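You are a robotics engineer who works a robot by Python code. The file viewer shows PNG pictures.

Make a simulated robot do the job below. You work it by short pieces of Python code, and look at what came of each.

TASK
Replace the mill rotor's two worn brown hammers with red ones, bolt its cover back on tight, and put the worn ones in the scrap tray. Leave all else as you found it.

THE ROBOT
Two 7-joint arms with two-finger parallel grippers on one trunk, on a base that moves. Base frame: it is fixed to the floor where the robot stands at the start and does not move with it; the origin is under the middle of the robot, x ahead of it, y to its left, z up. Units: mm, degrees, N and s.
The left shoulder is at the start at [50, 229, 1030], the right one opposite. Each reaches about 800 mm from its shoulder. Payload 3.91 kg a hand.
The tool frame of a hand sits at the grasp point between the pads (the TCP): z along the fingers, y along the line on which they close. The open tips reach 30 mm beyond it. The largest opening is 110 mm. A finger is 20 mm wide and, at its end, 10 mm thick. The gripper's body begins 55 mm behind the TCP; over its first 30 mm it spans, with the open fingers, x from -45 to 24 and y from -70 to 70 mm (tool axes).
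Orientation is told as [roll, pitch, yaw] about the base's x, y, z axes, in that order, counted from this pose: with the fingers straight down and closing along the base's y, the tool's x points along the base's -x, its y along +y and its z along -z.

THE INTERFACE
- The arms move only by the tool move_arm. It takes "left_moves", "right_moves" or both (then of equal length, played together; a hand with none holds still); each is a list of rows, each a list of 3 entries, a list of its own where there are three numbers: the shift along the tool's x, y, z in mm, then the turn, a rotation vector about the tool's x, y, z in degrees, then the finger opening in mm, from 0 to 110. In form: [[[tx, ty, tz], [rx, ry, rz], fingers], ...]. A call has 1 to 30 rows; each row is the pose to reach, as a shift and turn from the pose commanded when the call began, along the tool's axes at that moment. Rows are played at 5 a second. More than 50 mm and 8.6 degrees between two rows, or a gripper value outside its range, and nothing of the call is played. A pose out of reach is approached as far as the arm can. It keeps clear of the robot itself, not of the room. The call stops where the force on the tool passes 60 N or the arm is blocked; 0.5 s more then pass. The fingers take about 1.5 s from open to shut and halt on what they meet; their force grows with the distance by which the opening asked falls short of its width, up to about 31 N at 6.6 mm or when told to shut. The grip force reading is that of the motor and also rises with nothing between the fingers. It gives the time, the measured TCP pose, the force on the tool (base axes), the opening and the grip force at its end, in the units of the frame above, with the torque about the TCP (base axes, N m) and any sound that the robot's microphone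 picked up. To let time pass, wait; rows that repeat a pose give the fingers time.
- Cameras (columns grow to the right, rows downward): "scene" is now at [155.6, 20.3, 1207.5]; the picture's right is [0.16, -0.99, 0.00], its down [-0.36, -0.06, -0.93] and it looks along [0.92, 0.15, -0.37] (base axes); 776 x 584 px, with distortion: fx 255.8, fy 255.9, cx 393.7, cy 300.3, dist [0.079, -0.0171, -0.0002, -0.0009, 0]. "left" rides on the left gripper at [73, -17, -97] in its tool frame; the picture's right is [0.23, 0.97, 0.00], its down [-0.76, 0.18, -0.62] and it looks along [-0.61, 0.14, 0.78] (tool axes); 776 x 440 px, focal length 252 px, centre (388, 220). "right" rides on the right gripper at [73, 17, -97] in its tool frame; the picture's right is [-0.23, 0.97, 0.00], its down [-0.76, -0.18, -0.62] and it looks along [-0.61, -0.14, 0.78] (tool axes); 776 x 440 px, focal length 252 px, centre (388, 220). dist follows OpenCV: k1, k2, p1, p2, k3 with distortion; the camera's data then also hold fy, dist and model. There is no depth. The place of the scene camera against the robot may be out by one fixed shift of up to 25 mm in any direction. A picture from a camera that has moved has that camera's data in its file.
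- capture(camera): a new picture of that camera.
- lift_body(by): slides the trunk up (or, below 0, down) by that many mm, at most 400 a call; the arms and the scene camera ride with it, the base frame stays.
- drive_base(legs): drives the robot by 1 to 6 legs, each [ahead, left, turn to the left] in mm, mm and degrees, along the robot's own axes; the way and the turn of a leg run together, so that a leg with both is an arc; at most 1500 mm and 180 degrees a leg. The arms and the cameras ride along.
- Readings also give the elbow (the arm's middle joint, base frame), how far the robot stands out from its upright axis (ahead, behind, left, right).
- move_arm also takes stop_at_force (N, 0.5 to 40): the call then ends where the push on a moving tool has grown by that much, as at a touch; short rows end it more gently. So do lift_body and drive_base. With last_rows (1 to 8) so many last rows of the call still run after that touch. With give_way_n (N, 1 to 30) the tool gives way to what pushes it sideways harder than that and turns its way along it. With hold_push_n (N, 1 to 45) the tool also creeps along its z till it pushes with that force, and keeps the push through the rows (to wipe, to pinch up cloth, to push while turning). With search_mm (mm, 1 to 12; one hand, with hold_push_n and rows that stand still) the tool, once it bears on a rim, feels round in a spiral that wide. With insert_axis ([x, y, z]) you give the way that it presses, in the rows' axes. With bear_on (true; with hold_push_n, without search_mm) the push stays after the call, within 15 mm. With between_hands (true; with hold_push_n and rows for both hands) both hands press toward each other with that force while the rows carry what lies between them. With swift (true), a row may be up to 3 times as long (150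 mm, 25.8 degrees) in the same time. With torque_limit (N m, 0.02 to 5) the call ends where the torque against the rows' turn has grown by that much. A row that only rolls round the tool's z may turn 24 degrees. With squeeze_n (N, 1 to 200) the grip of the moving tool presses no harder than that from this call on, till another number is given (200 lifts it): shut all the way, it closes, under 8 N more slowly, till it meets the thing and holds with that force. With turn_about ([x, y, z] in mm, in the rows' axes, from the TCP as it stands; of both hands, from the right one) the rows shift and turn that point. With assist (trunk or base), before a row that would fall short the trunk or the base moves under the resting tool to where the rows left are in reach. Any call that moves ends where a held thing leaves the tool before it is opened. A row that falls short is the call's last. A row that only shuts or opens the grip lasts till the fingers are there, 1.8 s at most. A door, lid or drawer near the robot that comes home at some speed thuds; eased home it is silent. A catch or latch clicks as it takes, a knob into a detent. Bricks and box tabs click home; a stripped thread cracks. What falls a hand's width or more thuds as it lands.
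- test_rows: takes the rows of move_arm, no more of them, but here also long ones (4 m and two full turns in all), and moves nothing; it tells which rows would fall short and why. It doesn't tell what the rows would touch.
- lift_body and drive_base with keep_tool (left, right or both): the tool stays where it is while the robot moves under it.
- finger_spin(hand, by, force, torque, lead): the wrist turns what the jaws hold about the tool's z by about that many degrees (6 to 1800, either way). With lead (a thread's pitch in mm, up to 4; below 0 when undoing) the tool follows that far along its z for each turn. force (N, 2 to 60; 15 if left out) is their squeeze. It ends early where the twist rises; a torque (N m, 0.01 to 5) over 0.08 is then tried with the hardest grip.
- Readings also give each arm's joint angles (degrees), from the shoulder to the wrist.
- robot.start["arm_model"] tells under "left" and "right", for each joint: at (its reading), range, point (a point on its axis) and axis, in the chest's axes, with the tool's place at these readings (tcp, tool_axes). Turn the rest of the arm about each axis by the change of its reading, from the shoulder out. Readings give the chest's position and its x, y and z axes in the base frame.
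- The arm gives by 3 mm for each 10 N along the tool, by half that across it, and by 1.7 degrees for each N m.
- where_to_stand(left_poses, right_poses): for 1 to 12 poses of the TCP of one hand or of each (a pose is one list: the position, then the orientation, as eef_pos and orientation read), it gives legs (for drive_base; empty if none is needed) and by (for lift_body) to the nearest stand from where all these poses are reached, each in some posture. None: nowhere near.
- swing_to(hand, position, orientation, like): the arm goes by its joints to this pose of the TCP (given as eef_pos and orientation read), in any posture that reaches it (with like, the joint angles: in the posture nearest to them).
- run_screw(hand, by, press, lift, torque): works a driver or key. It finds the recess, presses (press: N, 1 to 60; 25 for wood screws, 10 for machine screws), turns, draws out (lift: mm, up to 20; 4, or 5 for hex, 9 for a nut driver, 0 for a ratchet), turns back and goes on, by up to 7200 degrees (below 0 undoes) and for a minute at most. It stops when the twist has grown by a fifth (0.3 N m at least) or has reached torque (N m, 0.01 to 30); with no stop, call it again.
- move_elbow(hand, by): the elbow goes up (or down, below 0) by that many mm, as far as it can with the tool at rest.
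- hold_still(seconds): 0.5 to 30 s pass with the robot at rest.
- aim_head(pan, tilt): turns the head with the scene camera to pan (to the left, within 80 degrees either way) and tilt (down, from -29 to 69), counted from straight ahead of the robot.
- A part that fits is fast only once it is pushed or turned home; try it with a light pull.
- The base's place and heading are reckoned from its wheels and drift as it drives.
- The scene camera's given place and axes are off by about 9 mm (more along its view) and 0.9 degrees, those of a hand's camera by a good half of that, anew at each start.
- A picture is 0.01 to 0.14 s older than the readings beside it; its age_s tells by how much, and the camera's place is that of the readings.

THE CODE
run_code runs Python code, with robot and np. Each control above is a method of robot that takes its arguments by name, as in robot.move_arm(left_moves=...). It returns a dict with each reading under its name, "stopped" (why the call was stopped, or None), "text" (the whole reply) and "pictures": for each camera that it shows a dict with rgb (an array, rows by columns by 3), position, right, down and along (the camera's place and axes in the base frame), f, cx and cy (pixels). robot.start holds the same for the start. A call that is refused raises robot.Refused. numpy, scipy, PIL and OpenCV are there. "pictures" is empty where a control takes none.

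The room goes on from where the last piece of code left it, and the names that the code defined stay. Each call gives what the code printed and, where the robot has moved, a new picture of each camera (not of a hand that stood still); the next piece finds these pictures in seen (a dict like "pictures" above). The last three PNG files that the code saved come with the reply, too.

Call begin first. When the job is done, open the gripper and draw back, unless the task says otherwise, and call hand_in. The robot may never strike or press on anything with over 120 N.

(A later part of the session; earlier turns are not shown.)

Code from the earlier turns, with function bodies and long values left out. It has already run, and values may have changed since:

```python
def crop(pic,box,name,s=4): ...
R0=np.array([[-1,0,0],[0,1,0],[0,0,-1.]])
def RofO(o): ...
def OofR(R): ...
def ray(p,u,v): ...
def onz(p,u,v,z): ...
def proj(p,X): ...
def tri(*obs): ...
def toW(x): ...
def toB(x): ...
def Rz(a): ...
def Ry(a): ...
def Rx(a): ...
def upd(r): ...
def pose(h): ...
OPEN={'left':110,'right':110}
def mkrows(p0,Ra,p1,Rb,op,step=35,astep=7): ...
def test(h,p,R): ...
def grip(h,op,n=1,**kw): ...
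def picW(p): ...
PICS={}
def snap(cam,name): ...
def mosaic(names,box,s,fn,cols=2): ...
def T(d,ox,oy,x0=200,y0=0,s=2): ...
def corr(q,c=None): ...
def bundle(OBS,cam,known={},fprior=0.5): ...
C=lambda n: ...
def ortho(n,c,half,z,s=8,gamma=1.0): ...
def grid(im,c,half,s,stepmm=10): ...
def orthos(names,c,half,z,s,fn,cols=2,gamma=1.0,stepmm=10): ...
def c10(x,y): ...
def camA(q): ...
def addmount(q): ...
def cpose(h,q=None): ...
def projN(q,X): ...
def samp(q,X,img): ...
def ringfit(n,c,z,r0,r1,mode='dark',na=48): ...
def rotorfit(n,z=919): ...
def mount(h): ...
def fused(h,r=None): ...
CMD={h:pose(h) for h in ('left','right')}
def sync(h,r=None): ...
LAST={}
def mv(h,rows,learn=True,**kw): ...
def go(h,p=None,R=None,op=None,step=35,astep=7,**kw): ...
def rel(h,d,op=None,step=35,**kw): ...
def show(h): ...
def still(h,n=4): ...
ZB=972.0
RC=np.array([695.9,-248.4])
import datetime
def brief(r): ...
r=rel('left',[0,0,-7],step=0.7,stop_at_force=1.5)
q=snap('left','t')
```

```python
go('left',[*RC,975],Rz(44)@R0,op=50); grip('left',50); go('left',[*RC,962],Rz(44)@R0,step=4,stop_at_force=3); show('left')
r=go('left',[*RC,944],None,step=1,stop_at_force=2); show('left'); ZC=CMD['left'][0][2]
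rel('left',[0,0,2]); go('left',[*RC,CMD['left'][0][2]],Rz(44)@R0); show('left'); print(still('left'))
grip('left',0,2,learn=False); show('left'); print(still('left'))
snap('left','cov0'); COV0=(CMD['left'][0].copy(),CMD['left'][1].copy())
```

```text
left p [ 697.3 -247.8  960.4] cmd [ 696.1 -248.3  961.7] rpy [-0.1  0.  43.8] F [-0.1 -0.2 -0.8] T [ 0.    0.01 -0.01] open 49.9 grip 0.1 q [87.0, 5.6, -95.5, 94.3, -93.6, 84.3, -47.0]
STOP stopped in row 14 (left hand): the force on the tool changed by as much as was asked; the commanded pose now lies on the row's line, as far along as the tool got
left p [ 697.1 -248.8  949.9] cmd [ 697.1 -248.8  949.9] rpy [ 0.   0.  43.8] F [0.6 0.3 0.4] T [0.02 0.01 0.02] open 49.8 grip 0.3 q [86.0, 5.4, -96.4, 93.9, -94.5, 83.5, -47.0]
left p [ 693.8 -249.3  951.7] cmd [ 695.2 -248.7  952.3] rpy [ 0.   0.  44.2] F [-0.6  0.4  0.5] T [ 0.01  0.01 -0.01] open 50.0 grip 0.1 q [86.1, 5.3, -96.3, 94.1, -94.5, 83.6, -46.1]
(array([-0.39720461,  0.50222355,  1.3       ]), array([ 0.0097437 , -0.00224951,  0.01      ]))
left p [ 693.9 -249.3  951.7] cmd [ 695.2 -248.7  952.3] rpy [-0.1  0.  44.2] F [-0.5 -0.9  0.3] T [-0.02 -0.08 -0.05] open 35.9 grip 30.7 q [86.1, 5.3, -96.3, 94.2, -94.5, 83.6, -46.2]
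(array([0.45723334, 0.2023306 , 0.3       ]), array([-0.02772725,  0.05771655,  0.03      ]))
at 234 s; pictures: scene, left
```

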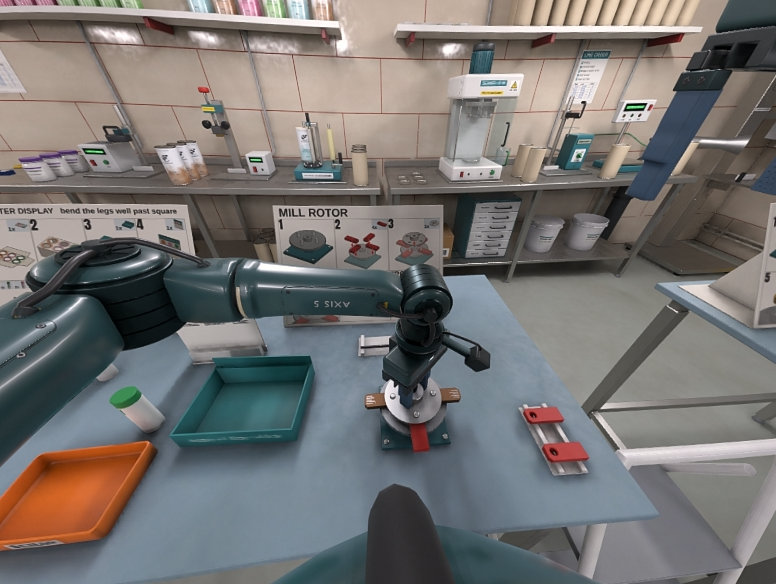

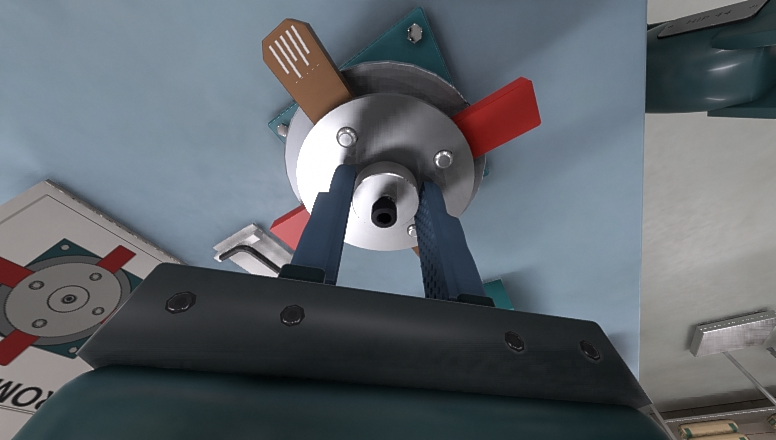

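```python
for dz in (2,4,6,8):
    r=rel('left',[0,0,dz],step=1,stop_at_force=12,learn=False); show('left'); print(still('left'))
    if r['stopped']: break
snap('left','cov1'); s=snap('scene','s'); crop(s,(350,340,480,460),'a.png',8)
```

```text
left p [ 694.  -249.1  951.9] cmd [ 695.2 -248.7  954.3] rpy [-0.3  0.  44.4] F [ 0.7 -2.5 -2.8] T [-0.05 -0.03  0.02] open 35.9 grip 31.7 q [86.1, 5.5, -96.2, 94.4, -94.5, 83.5, -46.1]
(array([ 0.29206032, -2.73581812, -3.7       ]), array([-0.06296122, -0.00599034,  0.05      ]))
left p [ 694. -248.  958.] cmd [ 695.2 -248.7  958.3] rpy [-0.2  0.  44.3] F [ 0.4  0.6 -3.6] T [-0.   -0.01  0.  ] open 35.9 grip 30.8 q [86.7, 5.3, -95.8, 94.5, -93.9, 84.1, -46.0]
(array([-0.11247553, -0.48718503, -3.5       ]), array([-0.00449902, -0.0194874 ,  0.04      ]))
left p [ 695.  -247.8  963.5] cmd [ 695.2 -248.7  964.3] rpy [-0.2  0.  44.3] F [ 0.2  0.1 -3.9] T [-0.01  0.02  0.  ] open 35.9 grip 31.2 q [87.2, 5.4, -95.3, 94.5, -93.3, 84.6, -46.1]
(array([ 0.42728165,  0.51713672, -3.9       ]), array([-0.00524468,  0.02173691, -0.03      ]))
left p [ 693.8 -249.6  972.9] cmd [ 695.2 -248.7  972.3] rpy [-0.2  0.  44.3] F [ 0.4 -0.4 -4.8] T [-0.02  0.01  0.02] open 35.9 grip 31.0 q [88.0, 5.5, -94.5, 94.7, -92.5, 85.4, -46.1]
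(array([ 1.16178749,  0.14230187, -4.5       ]), array([-0.02473208,  0.02623593, -0.02      ]))
at 243 s; pictures: scene, left, a.png
```

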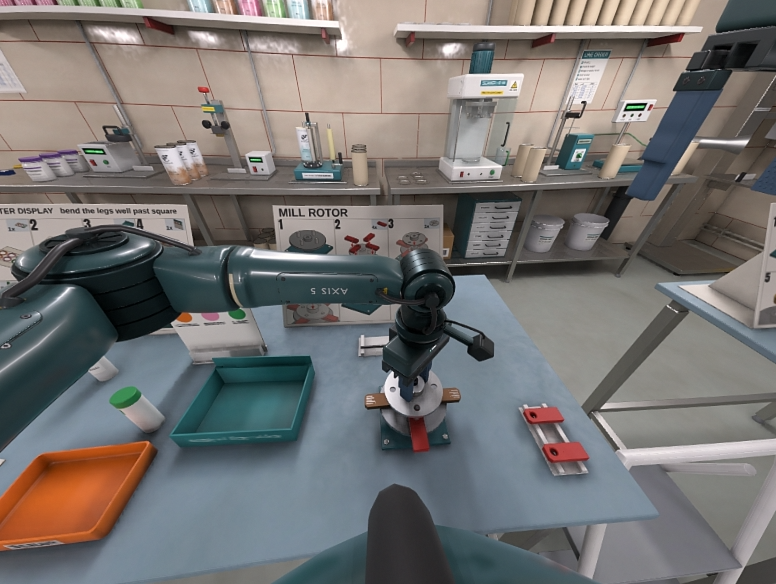

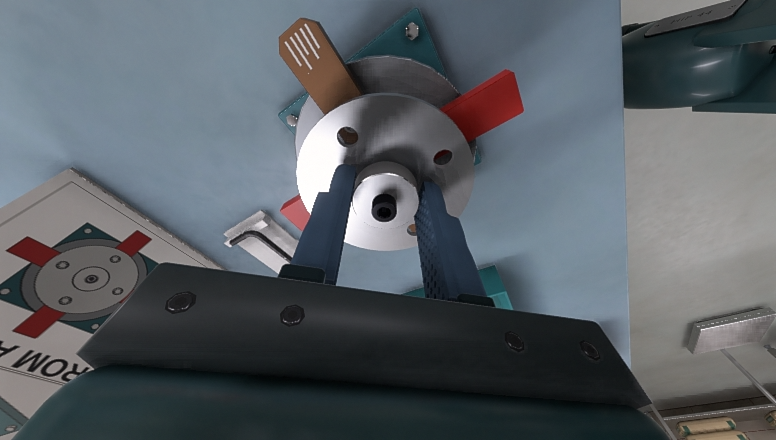

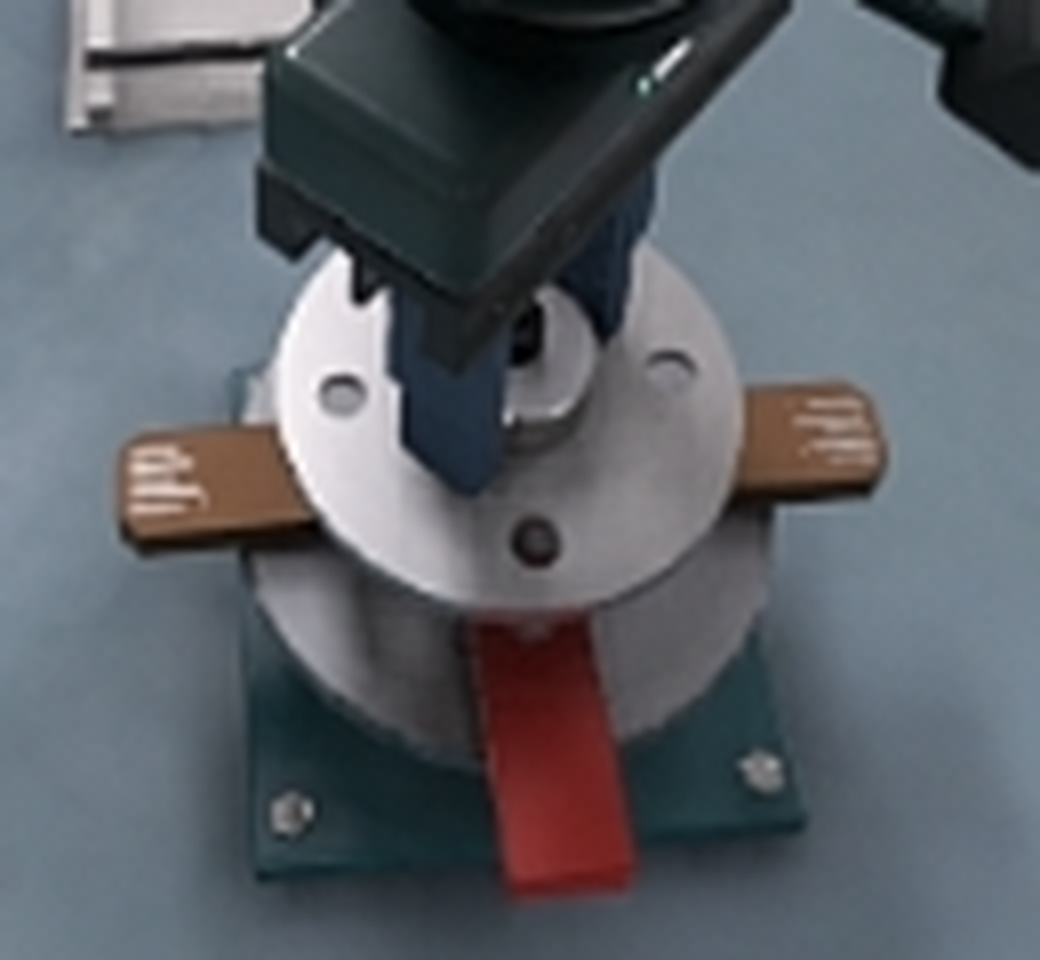

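```python
rel('left',[0,0,25],step=10); go('left',[600,-108,997],None,step=20); go('left',[600,-108,925],None,step=15); show('left'); print(still('left'))
s=snap('scene','s'); crop(s,(200,330,480,560),'a.png',4)
```

```text
left p [ 598.9 -109.9  924.6] cmd [ 599.7 -108.5  924.9] rpy [-0.2  0.  44.3] F [ 0.4  0.5 -3.9] T [ 0.03 -0.01  0.02] open 35.9 grip 30.7 q [82.3, 31.7, -101.7, 130.2, -105.4, 82.3, -35.2]
(array([ 0.69697221, -0.981952  , -4.8       ]), array([-0.0292311 ,  0.00674853,  0.02      ]))
at 249 s; pictures: scene, left, a.png
```

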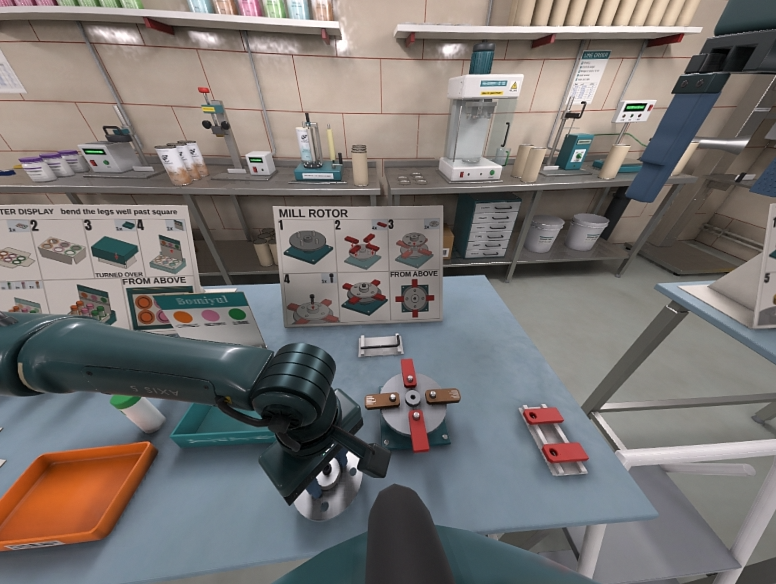

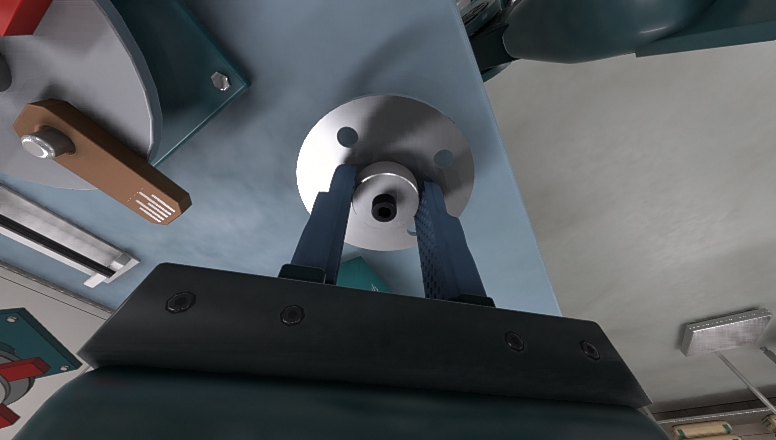

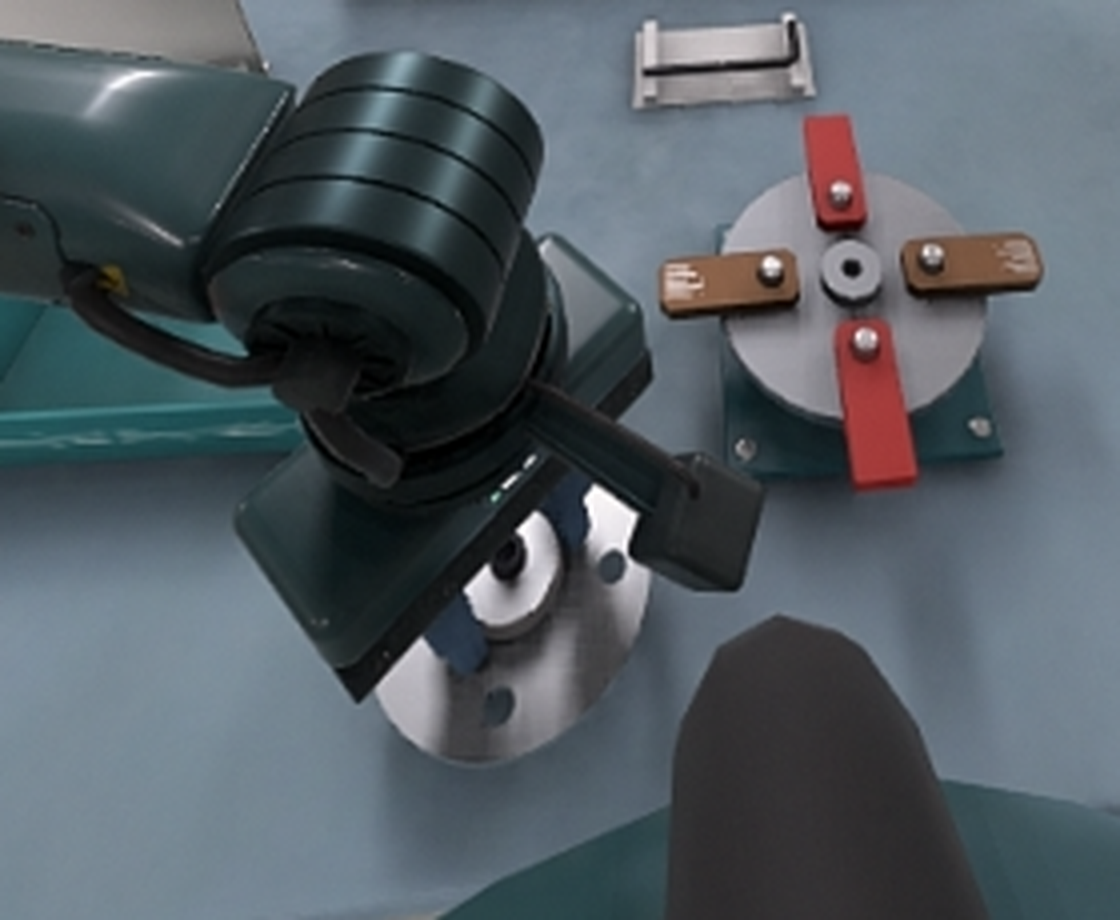

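```python
PARK=CMD['left'][0].copy(); PARKR=CMD['left'][1].copy()
r=rel('left',[0,0,-40],step=1.5,stop_at_force=4); show('left'); print(still('left')); snap('left','park0')
PARK[2]=CMD['left'][0][2]
```

```text
STOP stopped in row 22 (left hand): the force on the tool changed by as much as was asked; the commanded pose now lies on the row's line, as far along as the tool got
left p [ 598.5 -108.2  895.9] cmd [ 598.5 -108.2  895.9] rpy [-0.2  0.  44.3] F [-0.5 -0.4 -2.6] T [ 0.    0.02 -0.01] open 35.9 grip 31.1 q [79.0, 31.4, -104.6, 128.3, -110.3, 80.2, -35.7]
(array([-0.3522144 ,  0.69709757, -2.7       ]), array([0.02099125, 0.04646899, 0.01      ]))
at 255 s; pictures: scene, left
```

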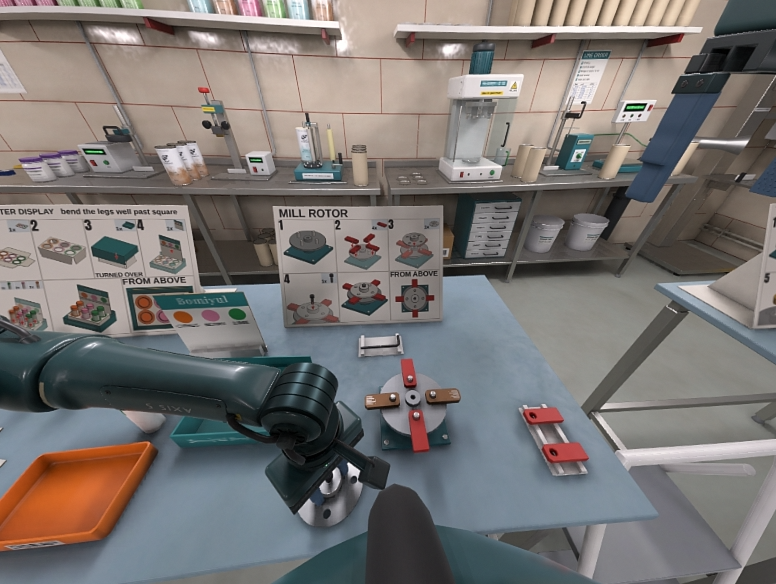

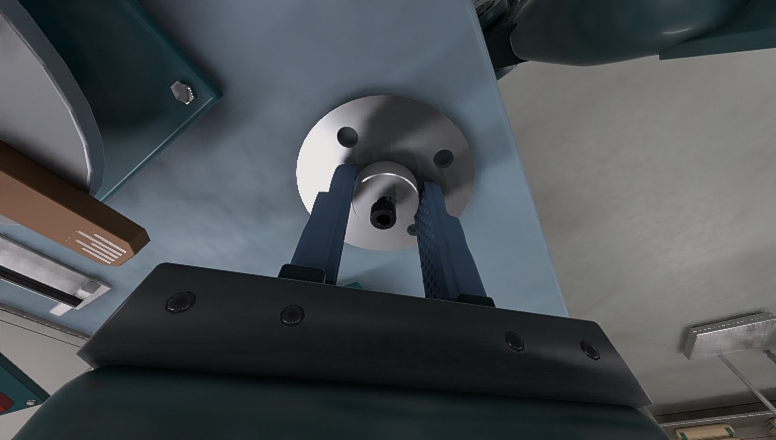

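```python
rel('left',[0,0,-0.7],learn=False); print(still('left'))
grip('left',52,2,learn=False); PARK=CMD['left'][0].copy(); PARKR=CMD['left'][1].copy(); show('left'); snap('left','park1')
rel('left',[0,0,60],step=15); go('left',[620,-130,1000],None,op=70)
go('left',[693,-247,985],R0); upd(robot.hold_still(seconds=0.5)); snap('left','o1'); show('left')
go('left',[693,-247,985],Rz(90)@R0); upd(robot.hold_still(seconds=0.5)); snap('left','o2'); show('left')
orthos(['o1','o2'],RC,95,914,3.8,'a.png',2,stepmm=20)
```

```text
(array([ 0.48718503, -0.11247553, -2.7       ]), array([0.01199321, 0.00749419, 0.        ]))
left p [ 598.6 -108.3  895.9] cmd [ 598.5 -108.2  895.2] rpy [-0.2  0.  44.3] F [-0.4 -0.1  0.1] T [-0.01 -0.01  0.  ] open 51.9 grip 0.1 q [79.0, 31.4, -104.6, 128.2, -110.3, 80.2, -35.7]
left p [ 692.3 -246.4  983.7] cmd [ 692.8 -246.8  984.7] rpy [ 0.2  0.3 -0.4] F [-0.2 -0.1  1. ] T [0.   0.02 0.01] open 69.7 grip 0.1 q [88.0, 5.9, -92.9, 95.4, -92.2, 87.2, -90.5]
left p [ 691.9 -247.5  986.3] cmd [ 692.8 -247.1  985.3] rpy [ 0.1  0.1 90.1] F [ 0.7 -0.1 -0.2] T [-0.01  0.02 -0.01] open 69.7 grip 0.0 q [86.7, 5.9, -92.3, 95.3, -93.4, 87.7, -0.4]
at 265 s; pictures: scene, left, a.png
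```

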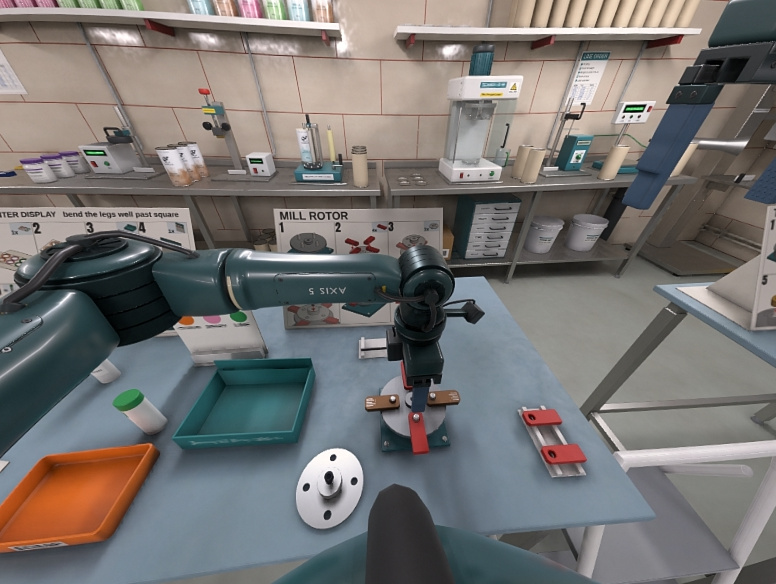

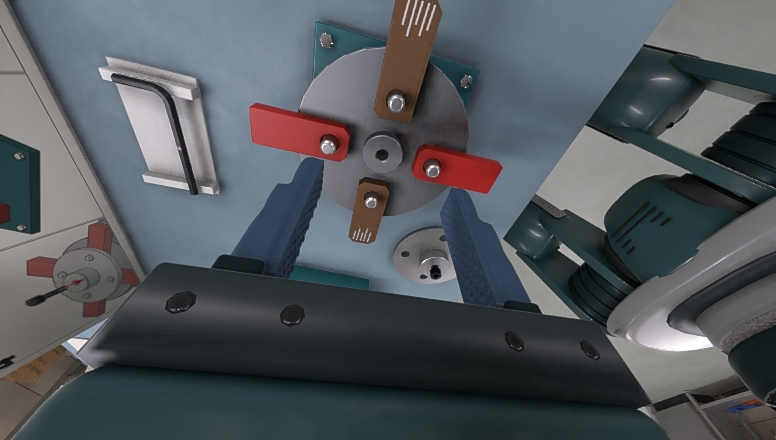

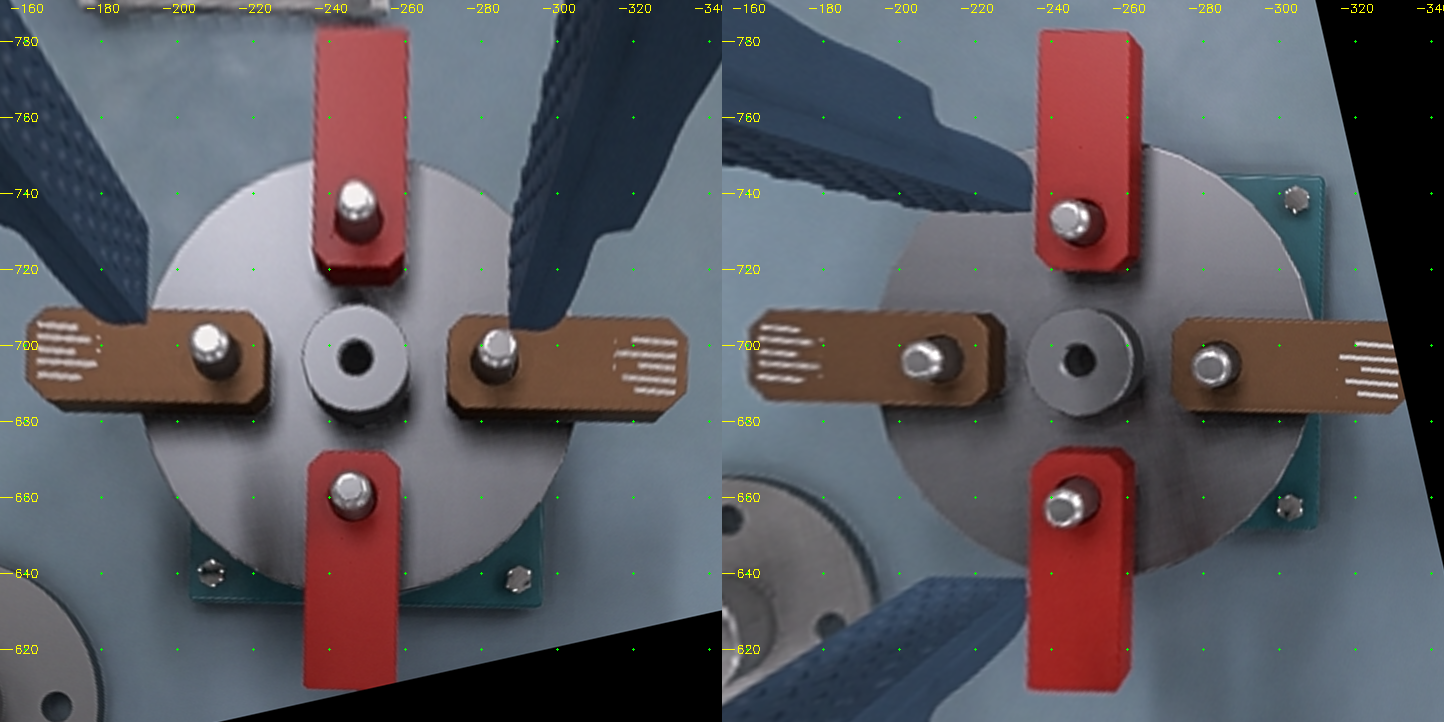

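```python
def radial(a,r): return RC+r*np.array([np.cos(np.radians(a)),np.sin(np.radians(a))])
HL=radial(89,60); HR=radial(269,60)
go('left',[*HL,965],Rz(89)@R0,op=40); grip('left',40); go('left',[*HL,950],Rz(89)@R0,step=5); show('left'); snap('left','t')
r=go('left',[*HL,926],None,step=1,stop_at_force=2); show('left')
crop(PICS['t'],(280,60,500,260),'a.png',5)
```

```text
left p [ 695.9 -187.3  950.9] cmd [ 696.8 -188.2  950.2] rpy [ 0.1 -0.1 89.3] F [ 0.5  0.1 -0.3] T [-0.06 -0.06 -0.03] open 39.6 grip 0.2 q [83.7, 16.4, -95.4, 102.8, -97.4, 84.3, -3.6]
STOP stopped in row 18 (left hand): the force on the tool changed by as much as was asked; the commanded pose now lies on the row's line, as far along as the tool got
left p [ 697.3 -188.3  935.5] cmd [ 697.3 -188.3  935.5] rpy [ 0.1  0.1 88.7] F [0.3 0.  0.4] T [ 0.02 -0.04  0.01] open 39.6 grip 0.0 q [82.4, 16.1, -96.5, 102.1, -98.9, 83.2, -4.1]
at 271 s; pictures: scene, left, a.png
```

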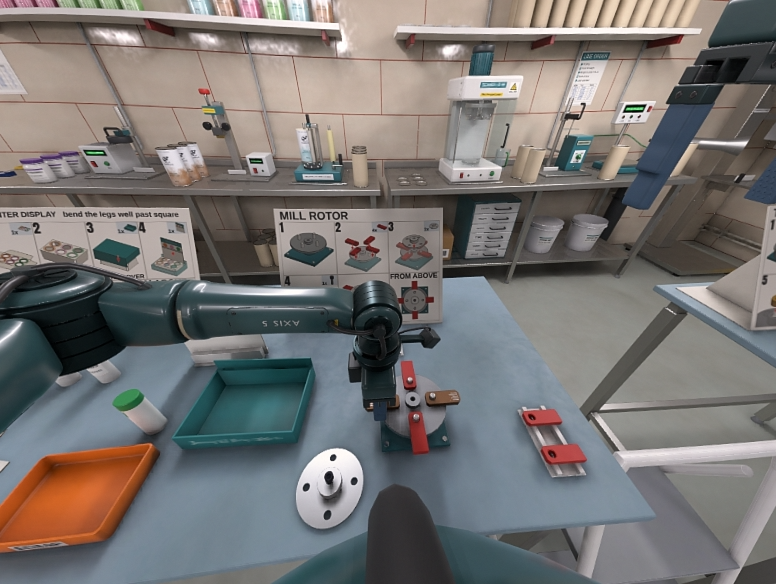

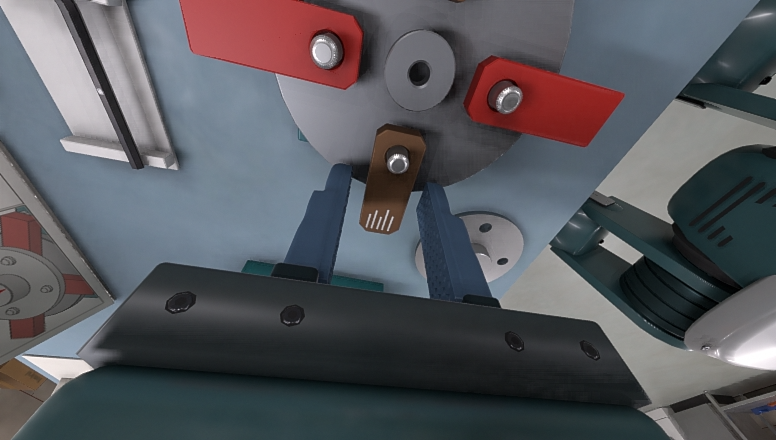

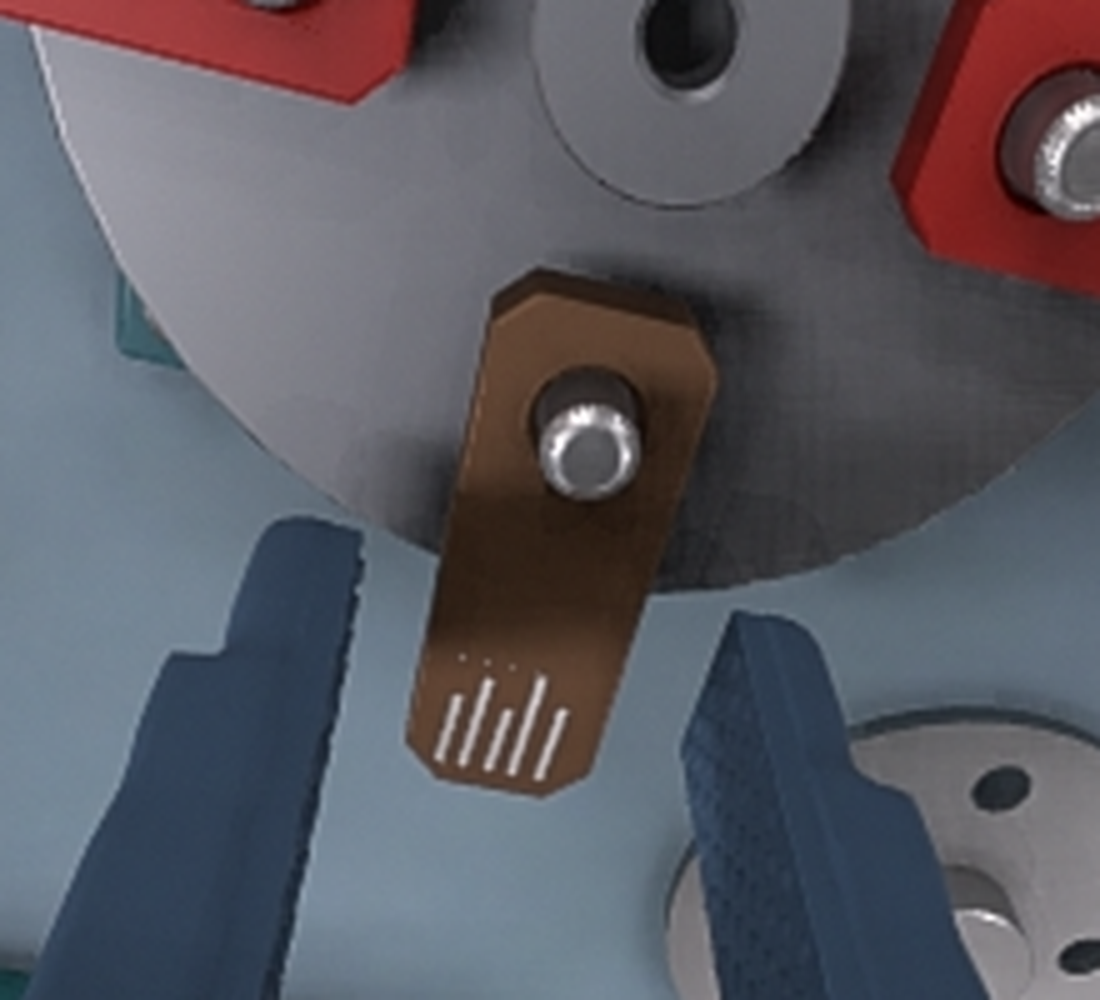

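```python
rel('left',[0,0,1.5]); go('left',[*HL,936.6],Rz(89)@R0); go('left',[*HL,936.6],Rz(89)@R0); show('left')
grip('left',0,2,learn=False); show('left'); print(still('left')); snap('left','wl0'); WL=(CMD['left'][0].copy(),CMD['left'][1].copy())
for dz in (4,8,12):
    r=rel('left',[0,0,dz],step=1.5,stop_at_force=10,learn=False); show('left')
    if r['stopped']: break
snap('left','wl1'); mosaic(['wl0','wl1'],(310,90,470,250),4,'a.png')
```

```text
left p [ 697.6 -188.5  936.2] cmd [ 697.1 -188.4  936.5] rpy [-0.3 -0.1 89.2] F [-0.  -0.5  0. ] T [ 0.02  0.03 -0.02] open 39.6 grip 0.1 q [82.5, 16.1, -96.6, 102.3, -99.3, 83.1, -3.4]
left p [ 697.6 -188.6  936.2] cmd [ 697.1 -188.4  936.5] rpy [ 0.1  0.  89.2] F [-0.9 -0.7  0.7] T [-0.    0.04 -0.02] open 23.2 grip 30.7 q [82.4, 16.1, -96.5, 101.9, -98.8, 83.2, -3.9]
(array([-1.45409851, -0.07481655,  0.4       ]), array([0.01349706, 0.0584622 , 0.01      ]))
left p [ 696.4 -188.2  939.7] cmd [ 697.1 -188.4  940.5] rpy [ 0.1  0.  89.2] F [-0.5 -1.2 -0.6] T [ 0.03  0.   -0.02] open 23.2 grip 31.2 q [82.7, 16.2, -96.2, 102.2, -98.5, 83.5, -3.7]
left p [ 696.  -188.3  949.6] cmd [ 697.1 -188.4  948.5] rpy [ 0.1  0.1 89.2] F [-1.5 -2.3 -3.2] T [-0.03 -0.   -0.02] open 23.2 grip 30.8 q [83.5, 16.4, -95.4, 102.7, -97.5, 84.3, -3.7]
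left p [ 696.4 -189.3  960.7] cmd [ 697.1 -188.4  960.5] rpy [ 0.1  0.  89.3] F [ 0.4  0.3 -0.9] T [0.01 0.03 0.  ] open 23.2 grip 31.3 q [84.6, 16.4, -94.4, 103.1, -96.2, 85.4, -3.4]
at 279 s; pictures: scene, left, a.png
```

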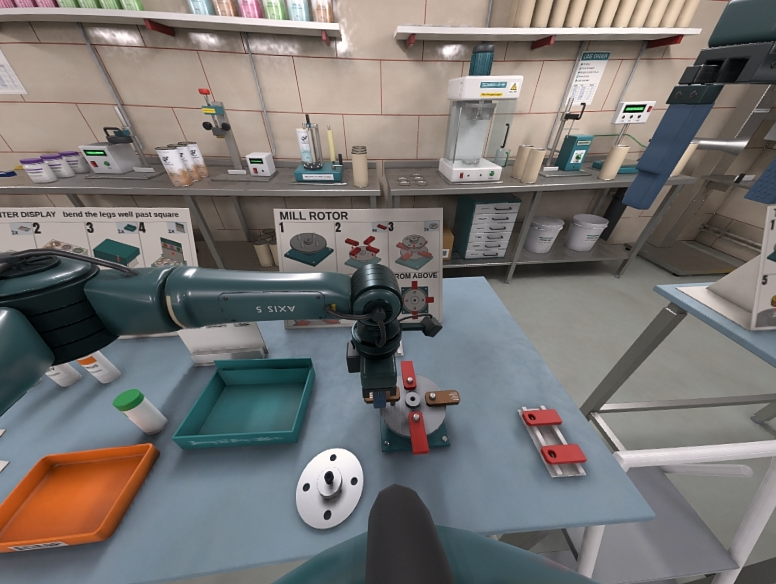

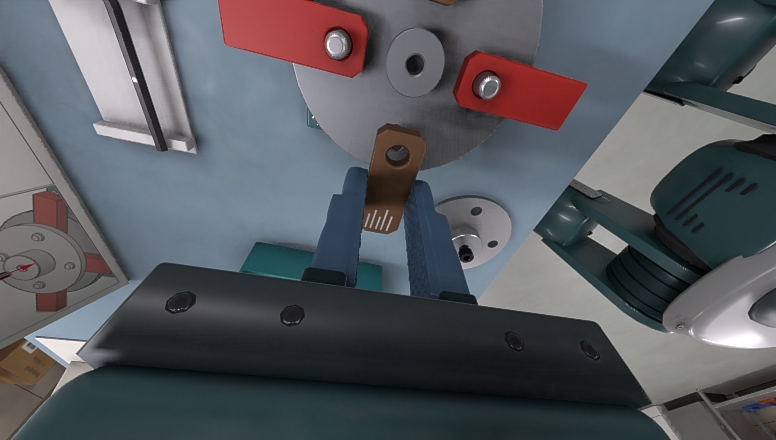

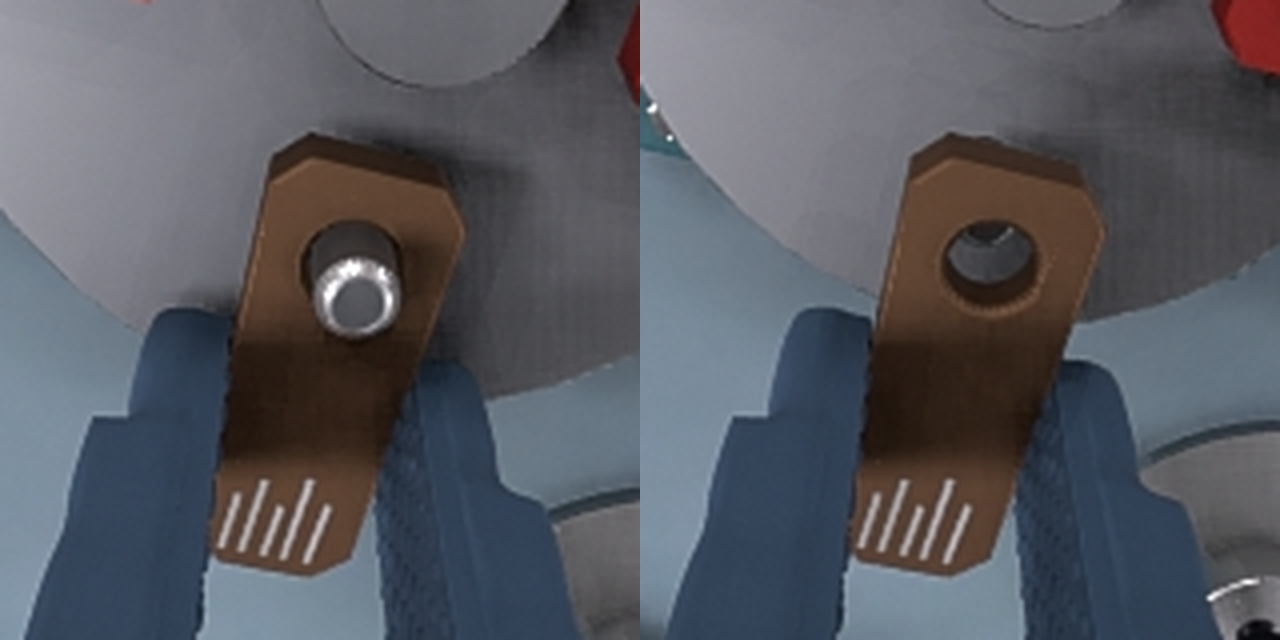

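```python
rel('left',[0,0,15]); go('left',[570,-335,975],Rz(89)@R0,step=25); go('left',[570,-335,905],None,step=20); show('left')
r=rel('left',[0,0,-20],step=1.2,stop_at_force=2); show('left')
grip('left',38,2,learn=False); PA=CMD['left'][0].copy(); snap('left','pa')
rel('left',[0,0,80],step=20)
print(test('left',[*HR,975],Rz(179)@R0))
go('left',[*HR,975],Rz(0)@R0); show('left')
print(test('left',[*HR,975],Rz(-91)@R0)); print(test('left',[*HR,936],Rz(-91)@R0))
```

```text
left p [ 571. -334.  904.] cmd [ 570.2 -334.8  904.8] rpy [ 0.   0.  89.2] F [-0.7 -0.4 -0.5] T [ 0.02 -0.    0.01] open 23.2 grip 31.4 q [78.0, -12.9, -102.1, 94.3, -102.3, 81.7, 18.8]
STOP stopped in row 15 (left hand): the force on the tool changed by as much as was asked; the commanded pose now lies on the row's line, as far along as the tool got
left p [ 570.  -335.4  890. ] cmd [ 570.  -335.4  890. ] rpy [ 0.1  0.  89.2] F [-0.4 -0.   0.3] T [ 0.04  0.01 -0.01] open 23.2 grip 30.8 q [76.8, -13.2, -103.6, 93.2, -103.5, 80.5, 18.5]
every row is in reach
left p [ 694.4 -308.6  976.9] cmd [ 694.7 -308.5  975.6] rpy [ 0.   0.  -0.4] F [ 0.3 -0.2  0.1] T [-0.01 -0.01  0.02] open 38.1 grip 0.2 q [87.4, -5.9, -94.7, 82.4, -92.0, 85.3, -91.7]
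left hand would fall short: row 11 (row 11: joint 7 at its end (1 is at the shoulder); short by 2.0 mm and 9.0 degrees; another posture of the arm reaches the last pose; with assist the robot looks for a place from which the rows are in reach)
left hand would fall short: row 11 (row 11: joint 7 at its end (1 is at the shoulder); short by 4.0 mm and 10.0 degrees; another posture of the arm reaches the last pose; with assist the robot looks for a place from which the rows are in reach)
at 292 s; pictures: scene, left
```

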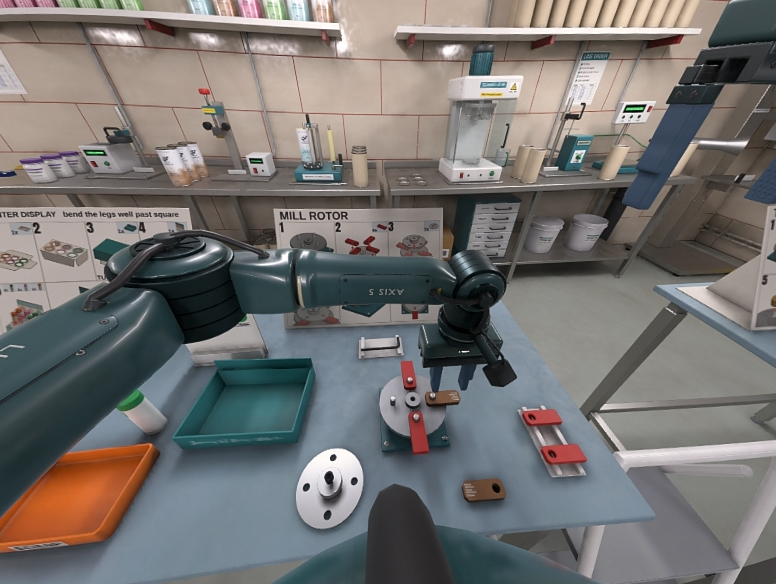

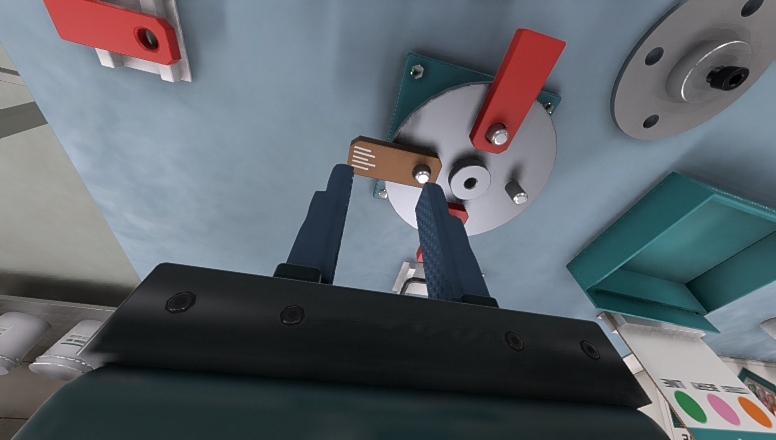

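```python
go('left',[*HR,965],Rz(89)@R0,op=40); go('left',[*HR,948],Rz(89)@R0,step=5); r=go('left',[*HR,936.6],Rz(89)@R0,step=2,stop_at_force=3); go('left',[*HR,936.6],Rz(89)@R0); show('left'); snap('left','t')
grip('left',0,2,learn=False); show('left'); print(still('left')); snap('left','wr0'); WR=(CMD['left'][0].copy(),CMD['left'][1].copy())
for dz in (4,8,12):
    r=rel('left',[0,0,dz],step=1.5,stop_at_force=10,learn=False); show('left')
    if r['stopped']: break
snap('left','wr1'); mosaic(['t','wr0','wr1'],(310,110,470,300),3,'a.png',3)
```

```text
left p [ 694.7 -307.5  938.4] cmd [ 694.8 -308.2  936.9] rpy [-0.2 -0.3 88.8] F [-1.1 -0.3  1. ] T [ 0.    0.02 -0.03] open 40.3 grip 0.1 q [83.1, -6.0, -97.2, 81.3, -96.1, 82.8, -2.9]
left p [ 694.6 -307.5  938.5] cmd [ 694.8 -308.2  936.9] rpy [-0.3 -0.2 89.3] F [-0.1  0.4  0.1] T [ 0.01 -0.01  0.04] open 23.3 grip 30.9 q [83.1, -6.0, -97.1, 81.3, -96.1, 82.8, -2.4]
(array([-0.02249511, -0.09743701,  0.6       ]), array([-0.00524468,  0.02173691, -0.02      ]))
left p [ 694.5 -309.3  940.6] cmd [ 694.8 -308.2  940.9] rpy [-0.3 -0.2 89.2] F [ 0.5  0.7 -1.1] T [-0.02 -0.01 -0.04] open 23.3 grip 30.8 q [83.4, -6.1, -96.9, 81.4, -95.9, 83.1, -2.4]
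left p [ 696.  -309.3  948.7] cmd [ 694.8 -308.2  948.9] rpy [-0.3 -0.2 89.3] F [-0.1  0.  -0.8] T [ 0.01 -0.01 -0.01] open 23.3 grip 30.2 q [84.2, -6.0, -96.2, 81.6, -95.2, 83.8, -2.4]
left p [ 695.8 -308.6  960.9] cmd [ 694.8 -308.2  960.9] rpy [-0.3 -0.2 89.2] F [ 0.   0.2 -0.1] T [ 0.01 -0.02  0.  ] open 23.3 grip 30.5 q [85.2, -5.9, -95.3, 82.0, -94.3, 84.7, -2.2]
at 305 s; pictures: scene, left, a.png
```

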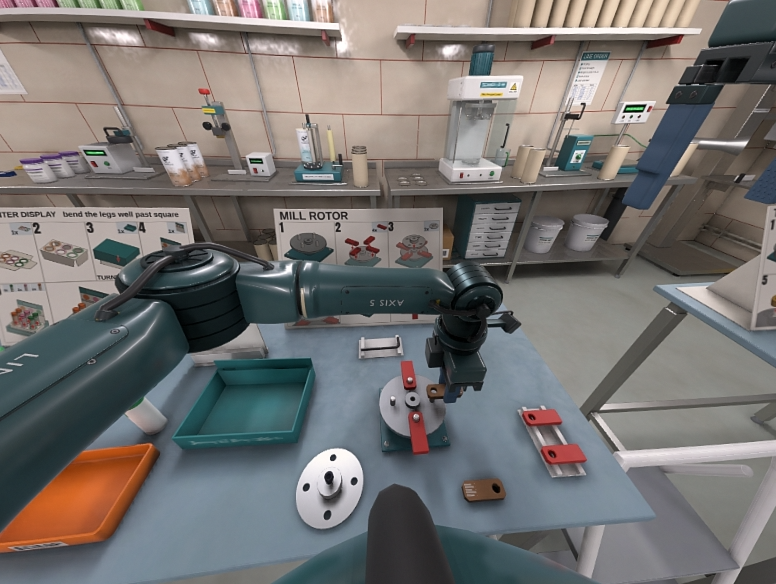

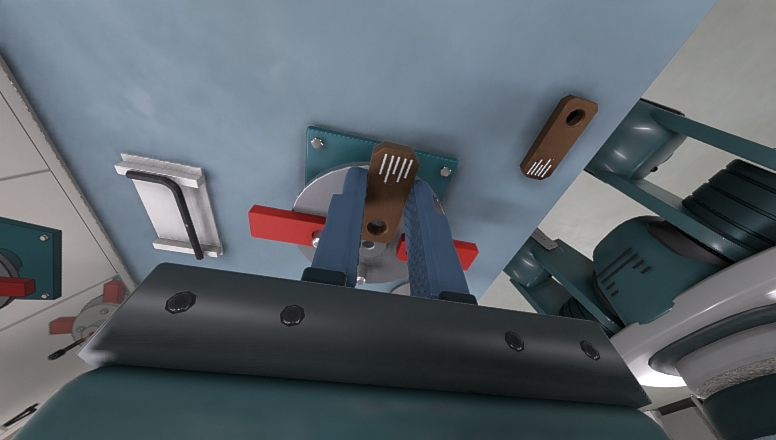

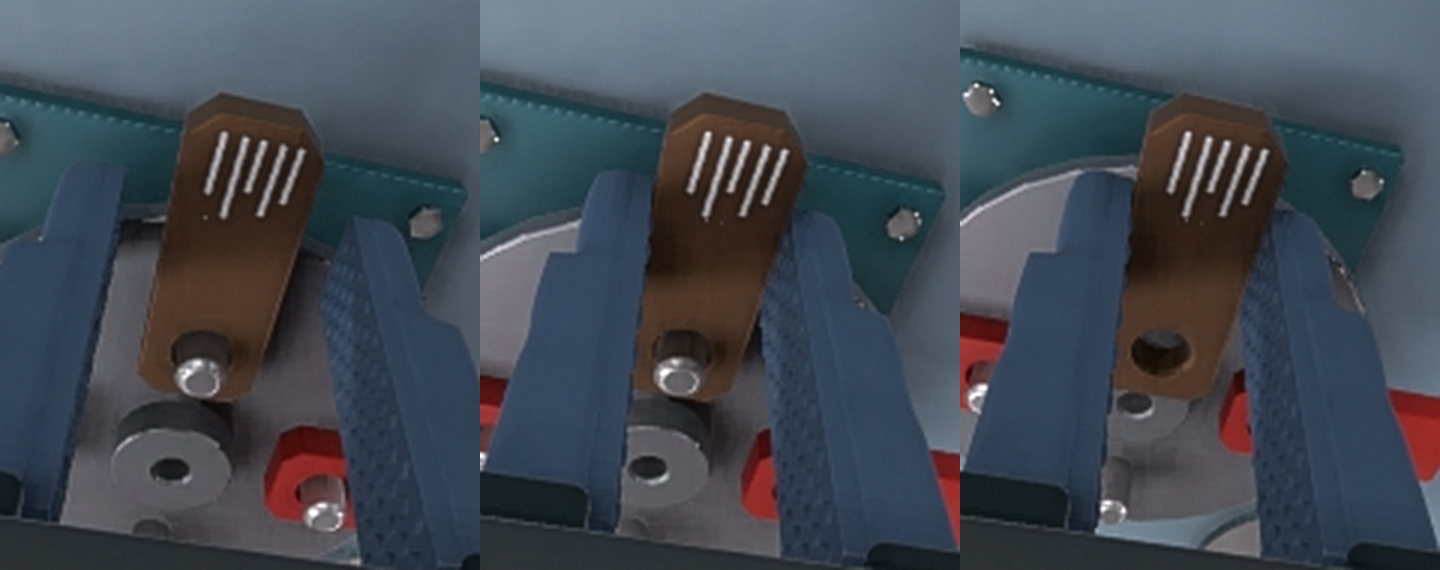

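```python
rel('left',[0,0,15]); go('left',[630,-375,975],Rz(89)@R0,step=25); go('left',[630,-375,903],None,step=20); show('left')
r=rel('left',[0,0,-20],step=1.2,stop_at_force=2); show('left')
grip('left',38,2,learn=False); PB=CMD['left'][0].copy(); snap('left','pb')
rel('left',[0,0,70],step=20)
go('left',[635,-470,965],Rz(89)@R0,op=110); upd(robot.hold_still(seconds=0.5)); snap('left','r1'); show('left')
go('left',[635,-480,965],Rz(0)@R0); upd(robot.hold_still(seconds=0.5)); snap('left','r2'); show('left')
for u in (604,664): print(u,test('left',[u,-489,905],Rz(-91)@R0))
orthos(['r1','r2'],[635,-480],60,881,6,'a.png',2)
```

```text
left p [ 628.1 -373.7  901.9] cmd [ 629.7 -374.8  902.8] rpy [-0.3  0.3 88.8] F [ 0.2 -0.4 -0.6] T [ 0.01 -0.01  0.  ] open 23.3 grip 30.7 q [78.1, -18.8, -100.9, 75.7, -99.5, 80.3, 5.3]
STOP stopped in row 10 (left hand): the force on the tool changed by as much as was asked; the commanded pose now lies on the row's line, as far along as the tool got
left p [ 629.7 -374.1  891.1] cmd [ 629.7 -374.1  891.1] rpy [-0.3  0.3 88.8] F [-0.1 -0.2  0.2] T [ 0.05  0.01 -0.01] open 23.3 grip 30.9 q [77.0, -18.9, -101.9, 74.6, -100.2, 79.3, 4.7]
!! off by [-3.6 67.6 -1.6]
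left p [ 631.4 -402.4  963.4] cmd [ 631.4 -402.4  963.4] rpy [ 0.1  0.  89.2] F [-0.3  0.4 -0.4] T [-0.01 -0.01  0.05] open 109.6 grip 0.1 q [78.7, -23.4, -89.8, 70.5, -101.4, 90.9, 3.2]
!! off by [-3.6 77.4 -1.6]
left p [ 631.4 -402.6  963.4] cmd [ 631.4 -402.6  963.4] rpy [-0.   0.1 88.6] F [-0.  -0.5 -0.2] T [0.03 0.02 0.01] open 109.6 grip 0.2 q [77.7, -23.4, -88.8, 70.5, -102.8, 91.9, 2.2]
604 left hand would fall short: row 1, 2, 3, 4, 5, 6, 7, 8, 9, 10, 11, 12, 13, 14, 15, 16, 17, 18, 19, 20, 21, 22 (row 1: joint 2 at its end (1 is at the shoulder); short by 5.0 mm and 6.0 degrees; no clear posture reaches the last pose from here; it does with the base 0.0 mm ahead and -100.0 to the left; it does with the tool turned by [-29.0, -6.0, 0.0] degrees about the base axes; with assist the robot looks for a place from which the rows are in reach)
664 left hand would fall short: row 1, 2, 3, 4, 5, 6, 7, 8, 9, 10, 11, 12, 13, 14, 15, 16, 17, 18, 19, 20, 21, 22 (row 1: joint 2 at its end (1 is at the shoulder); short by 4.0 mm and 6.0 degrees; no clear posture reaches the last pose from here; it does with the base 0.0 mm ahead and -100.0 to the left; it does with the tool turned by [-29.0, -6.0, 0.0] degrees about the base axes; with assist the robot looks for a place from which the rows are in reach)
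at 315 s; pictures: scene, left, a.png
```

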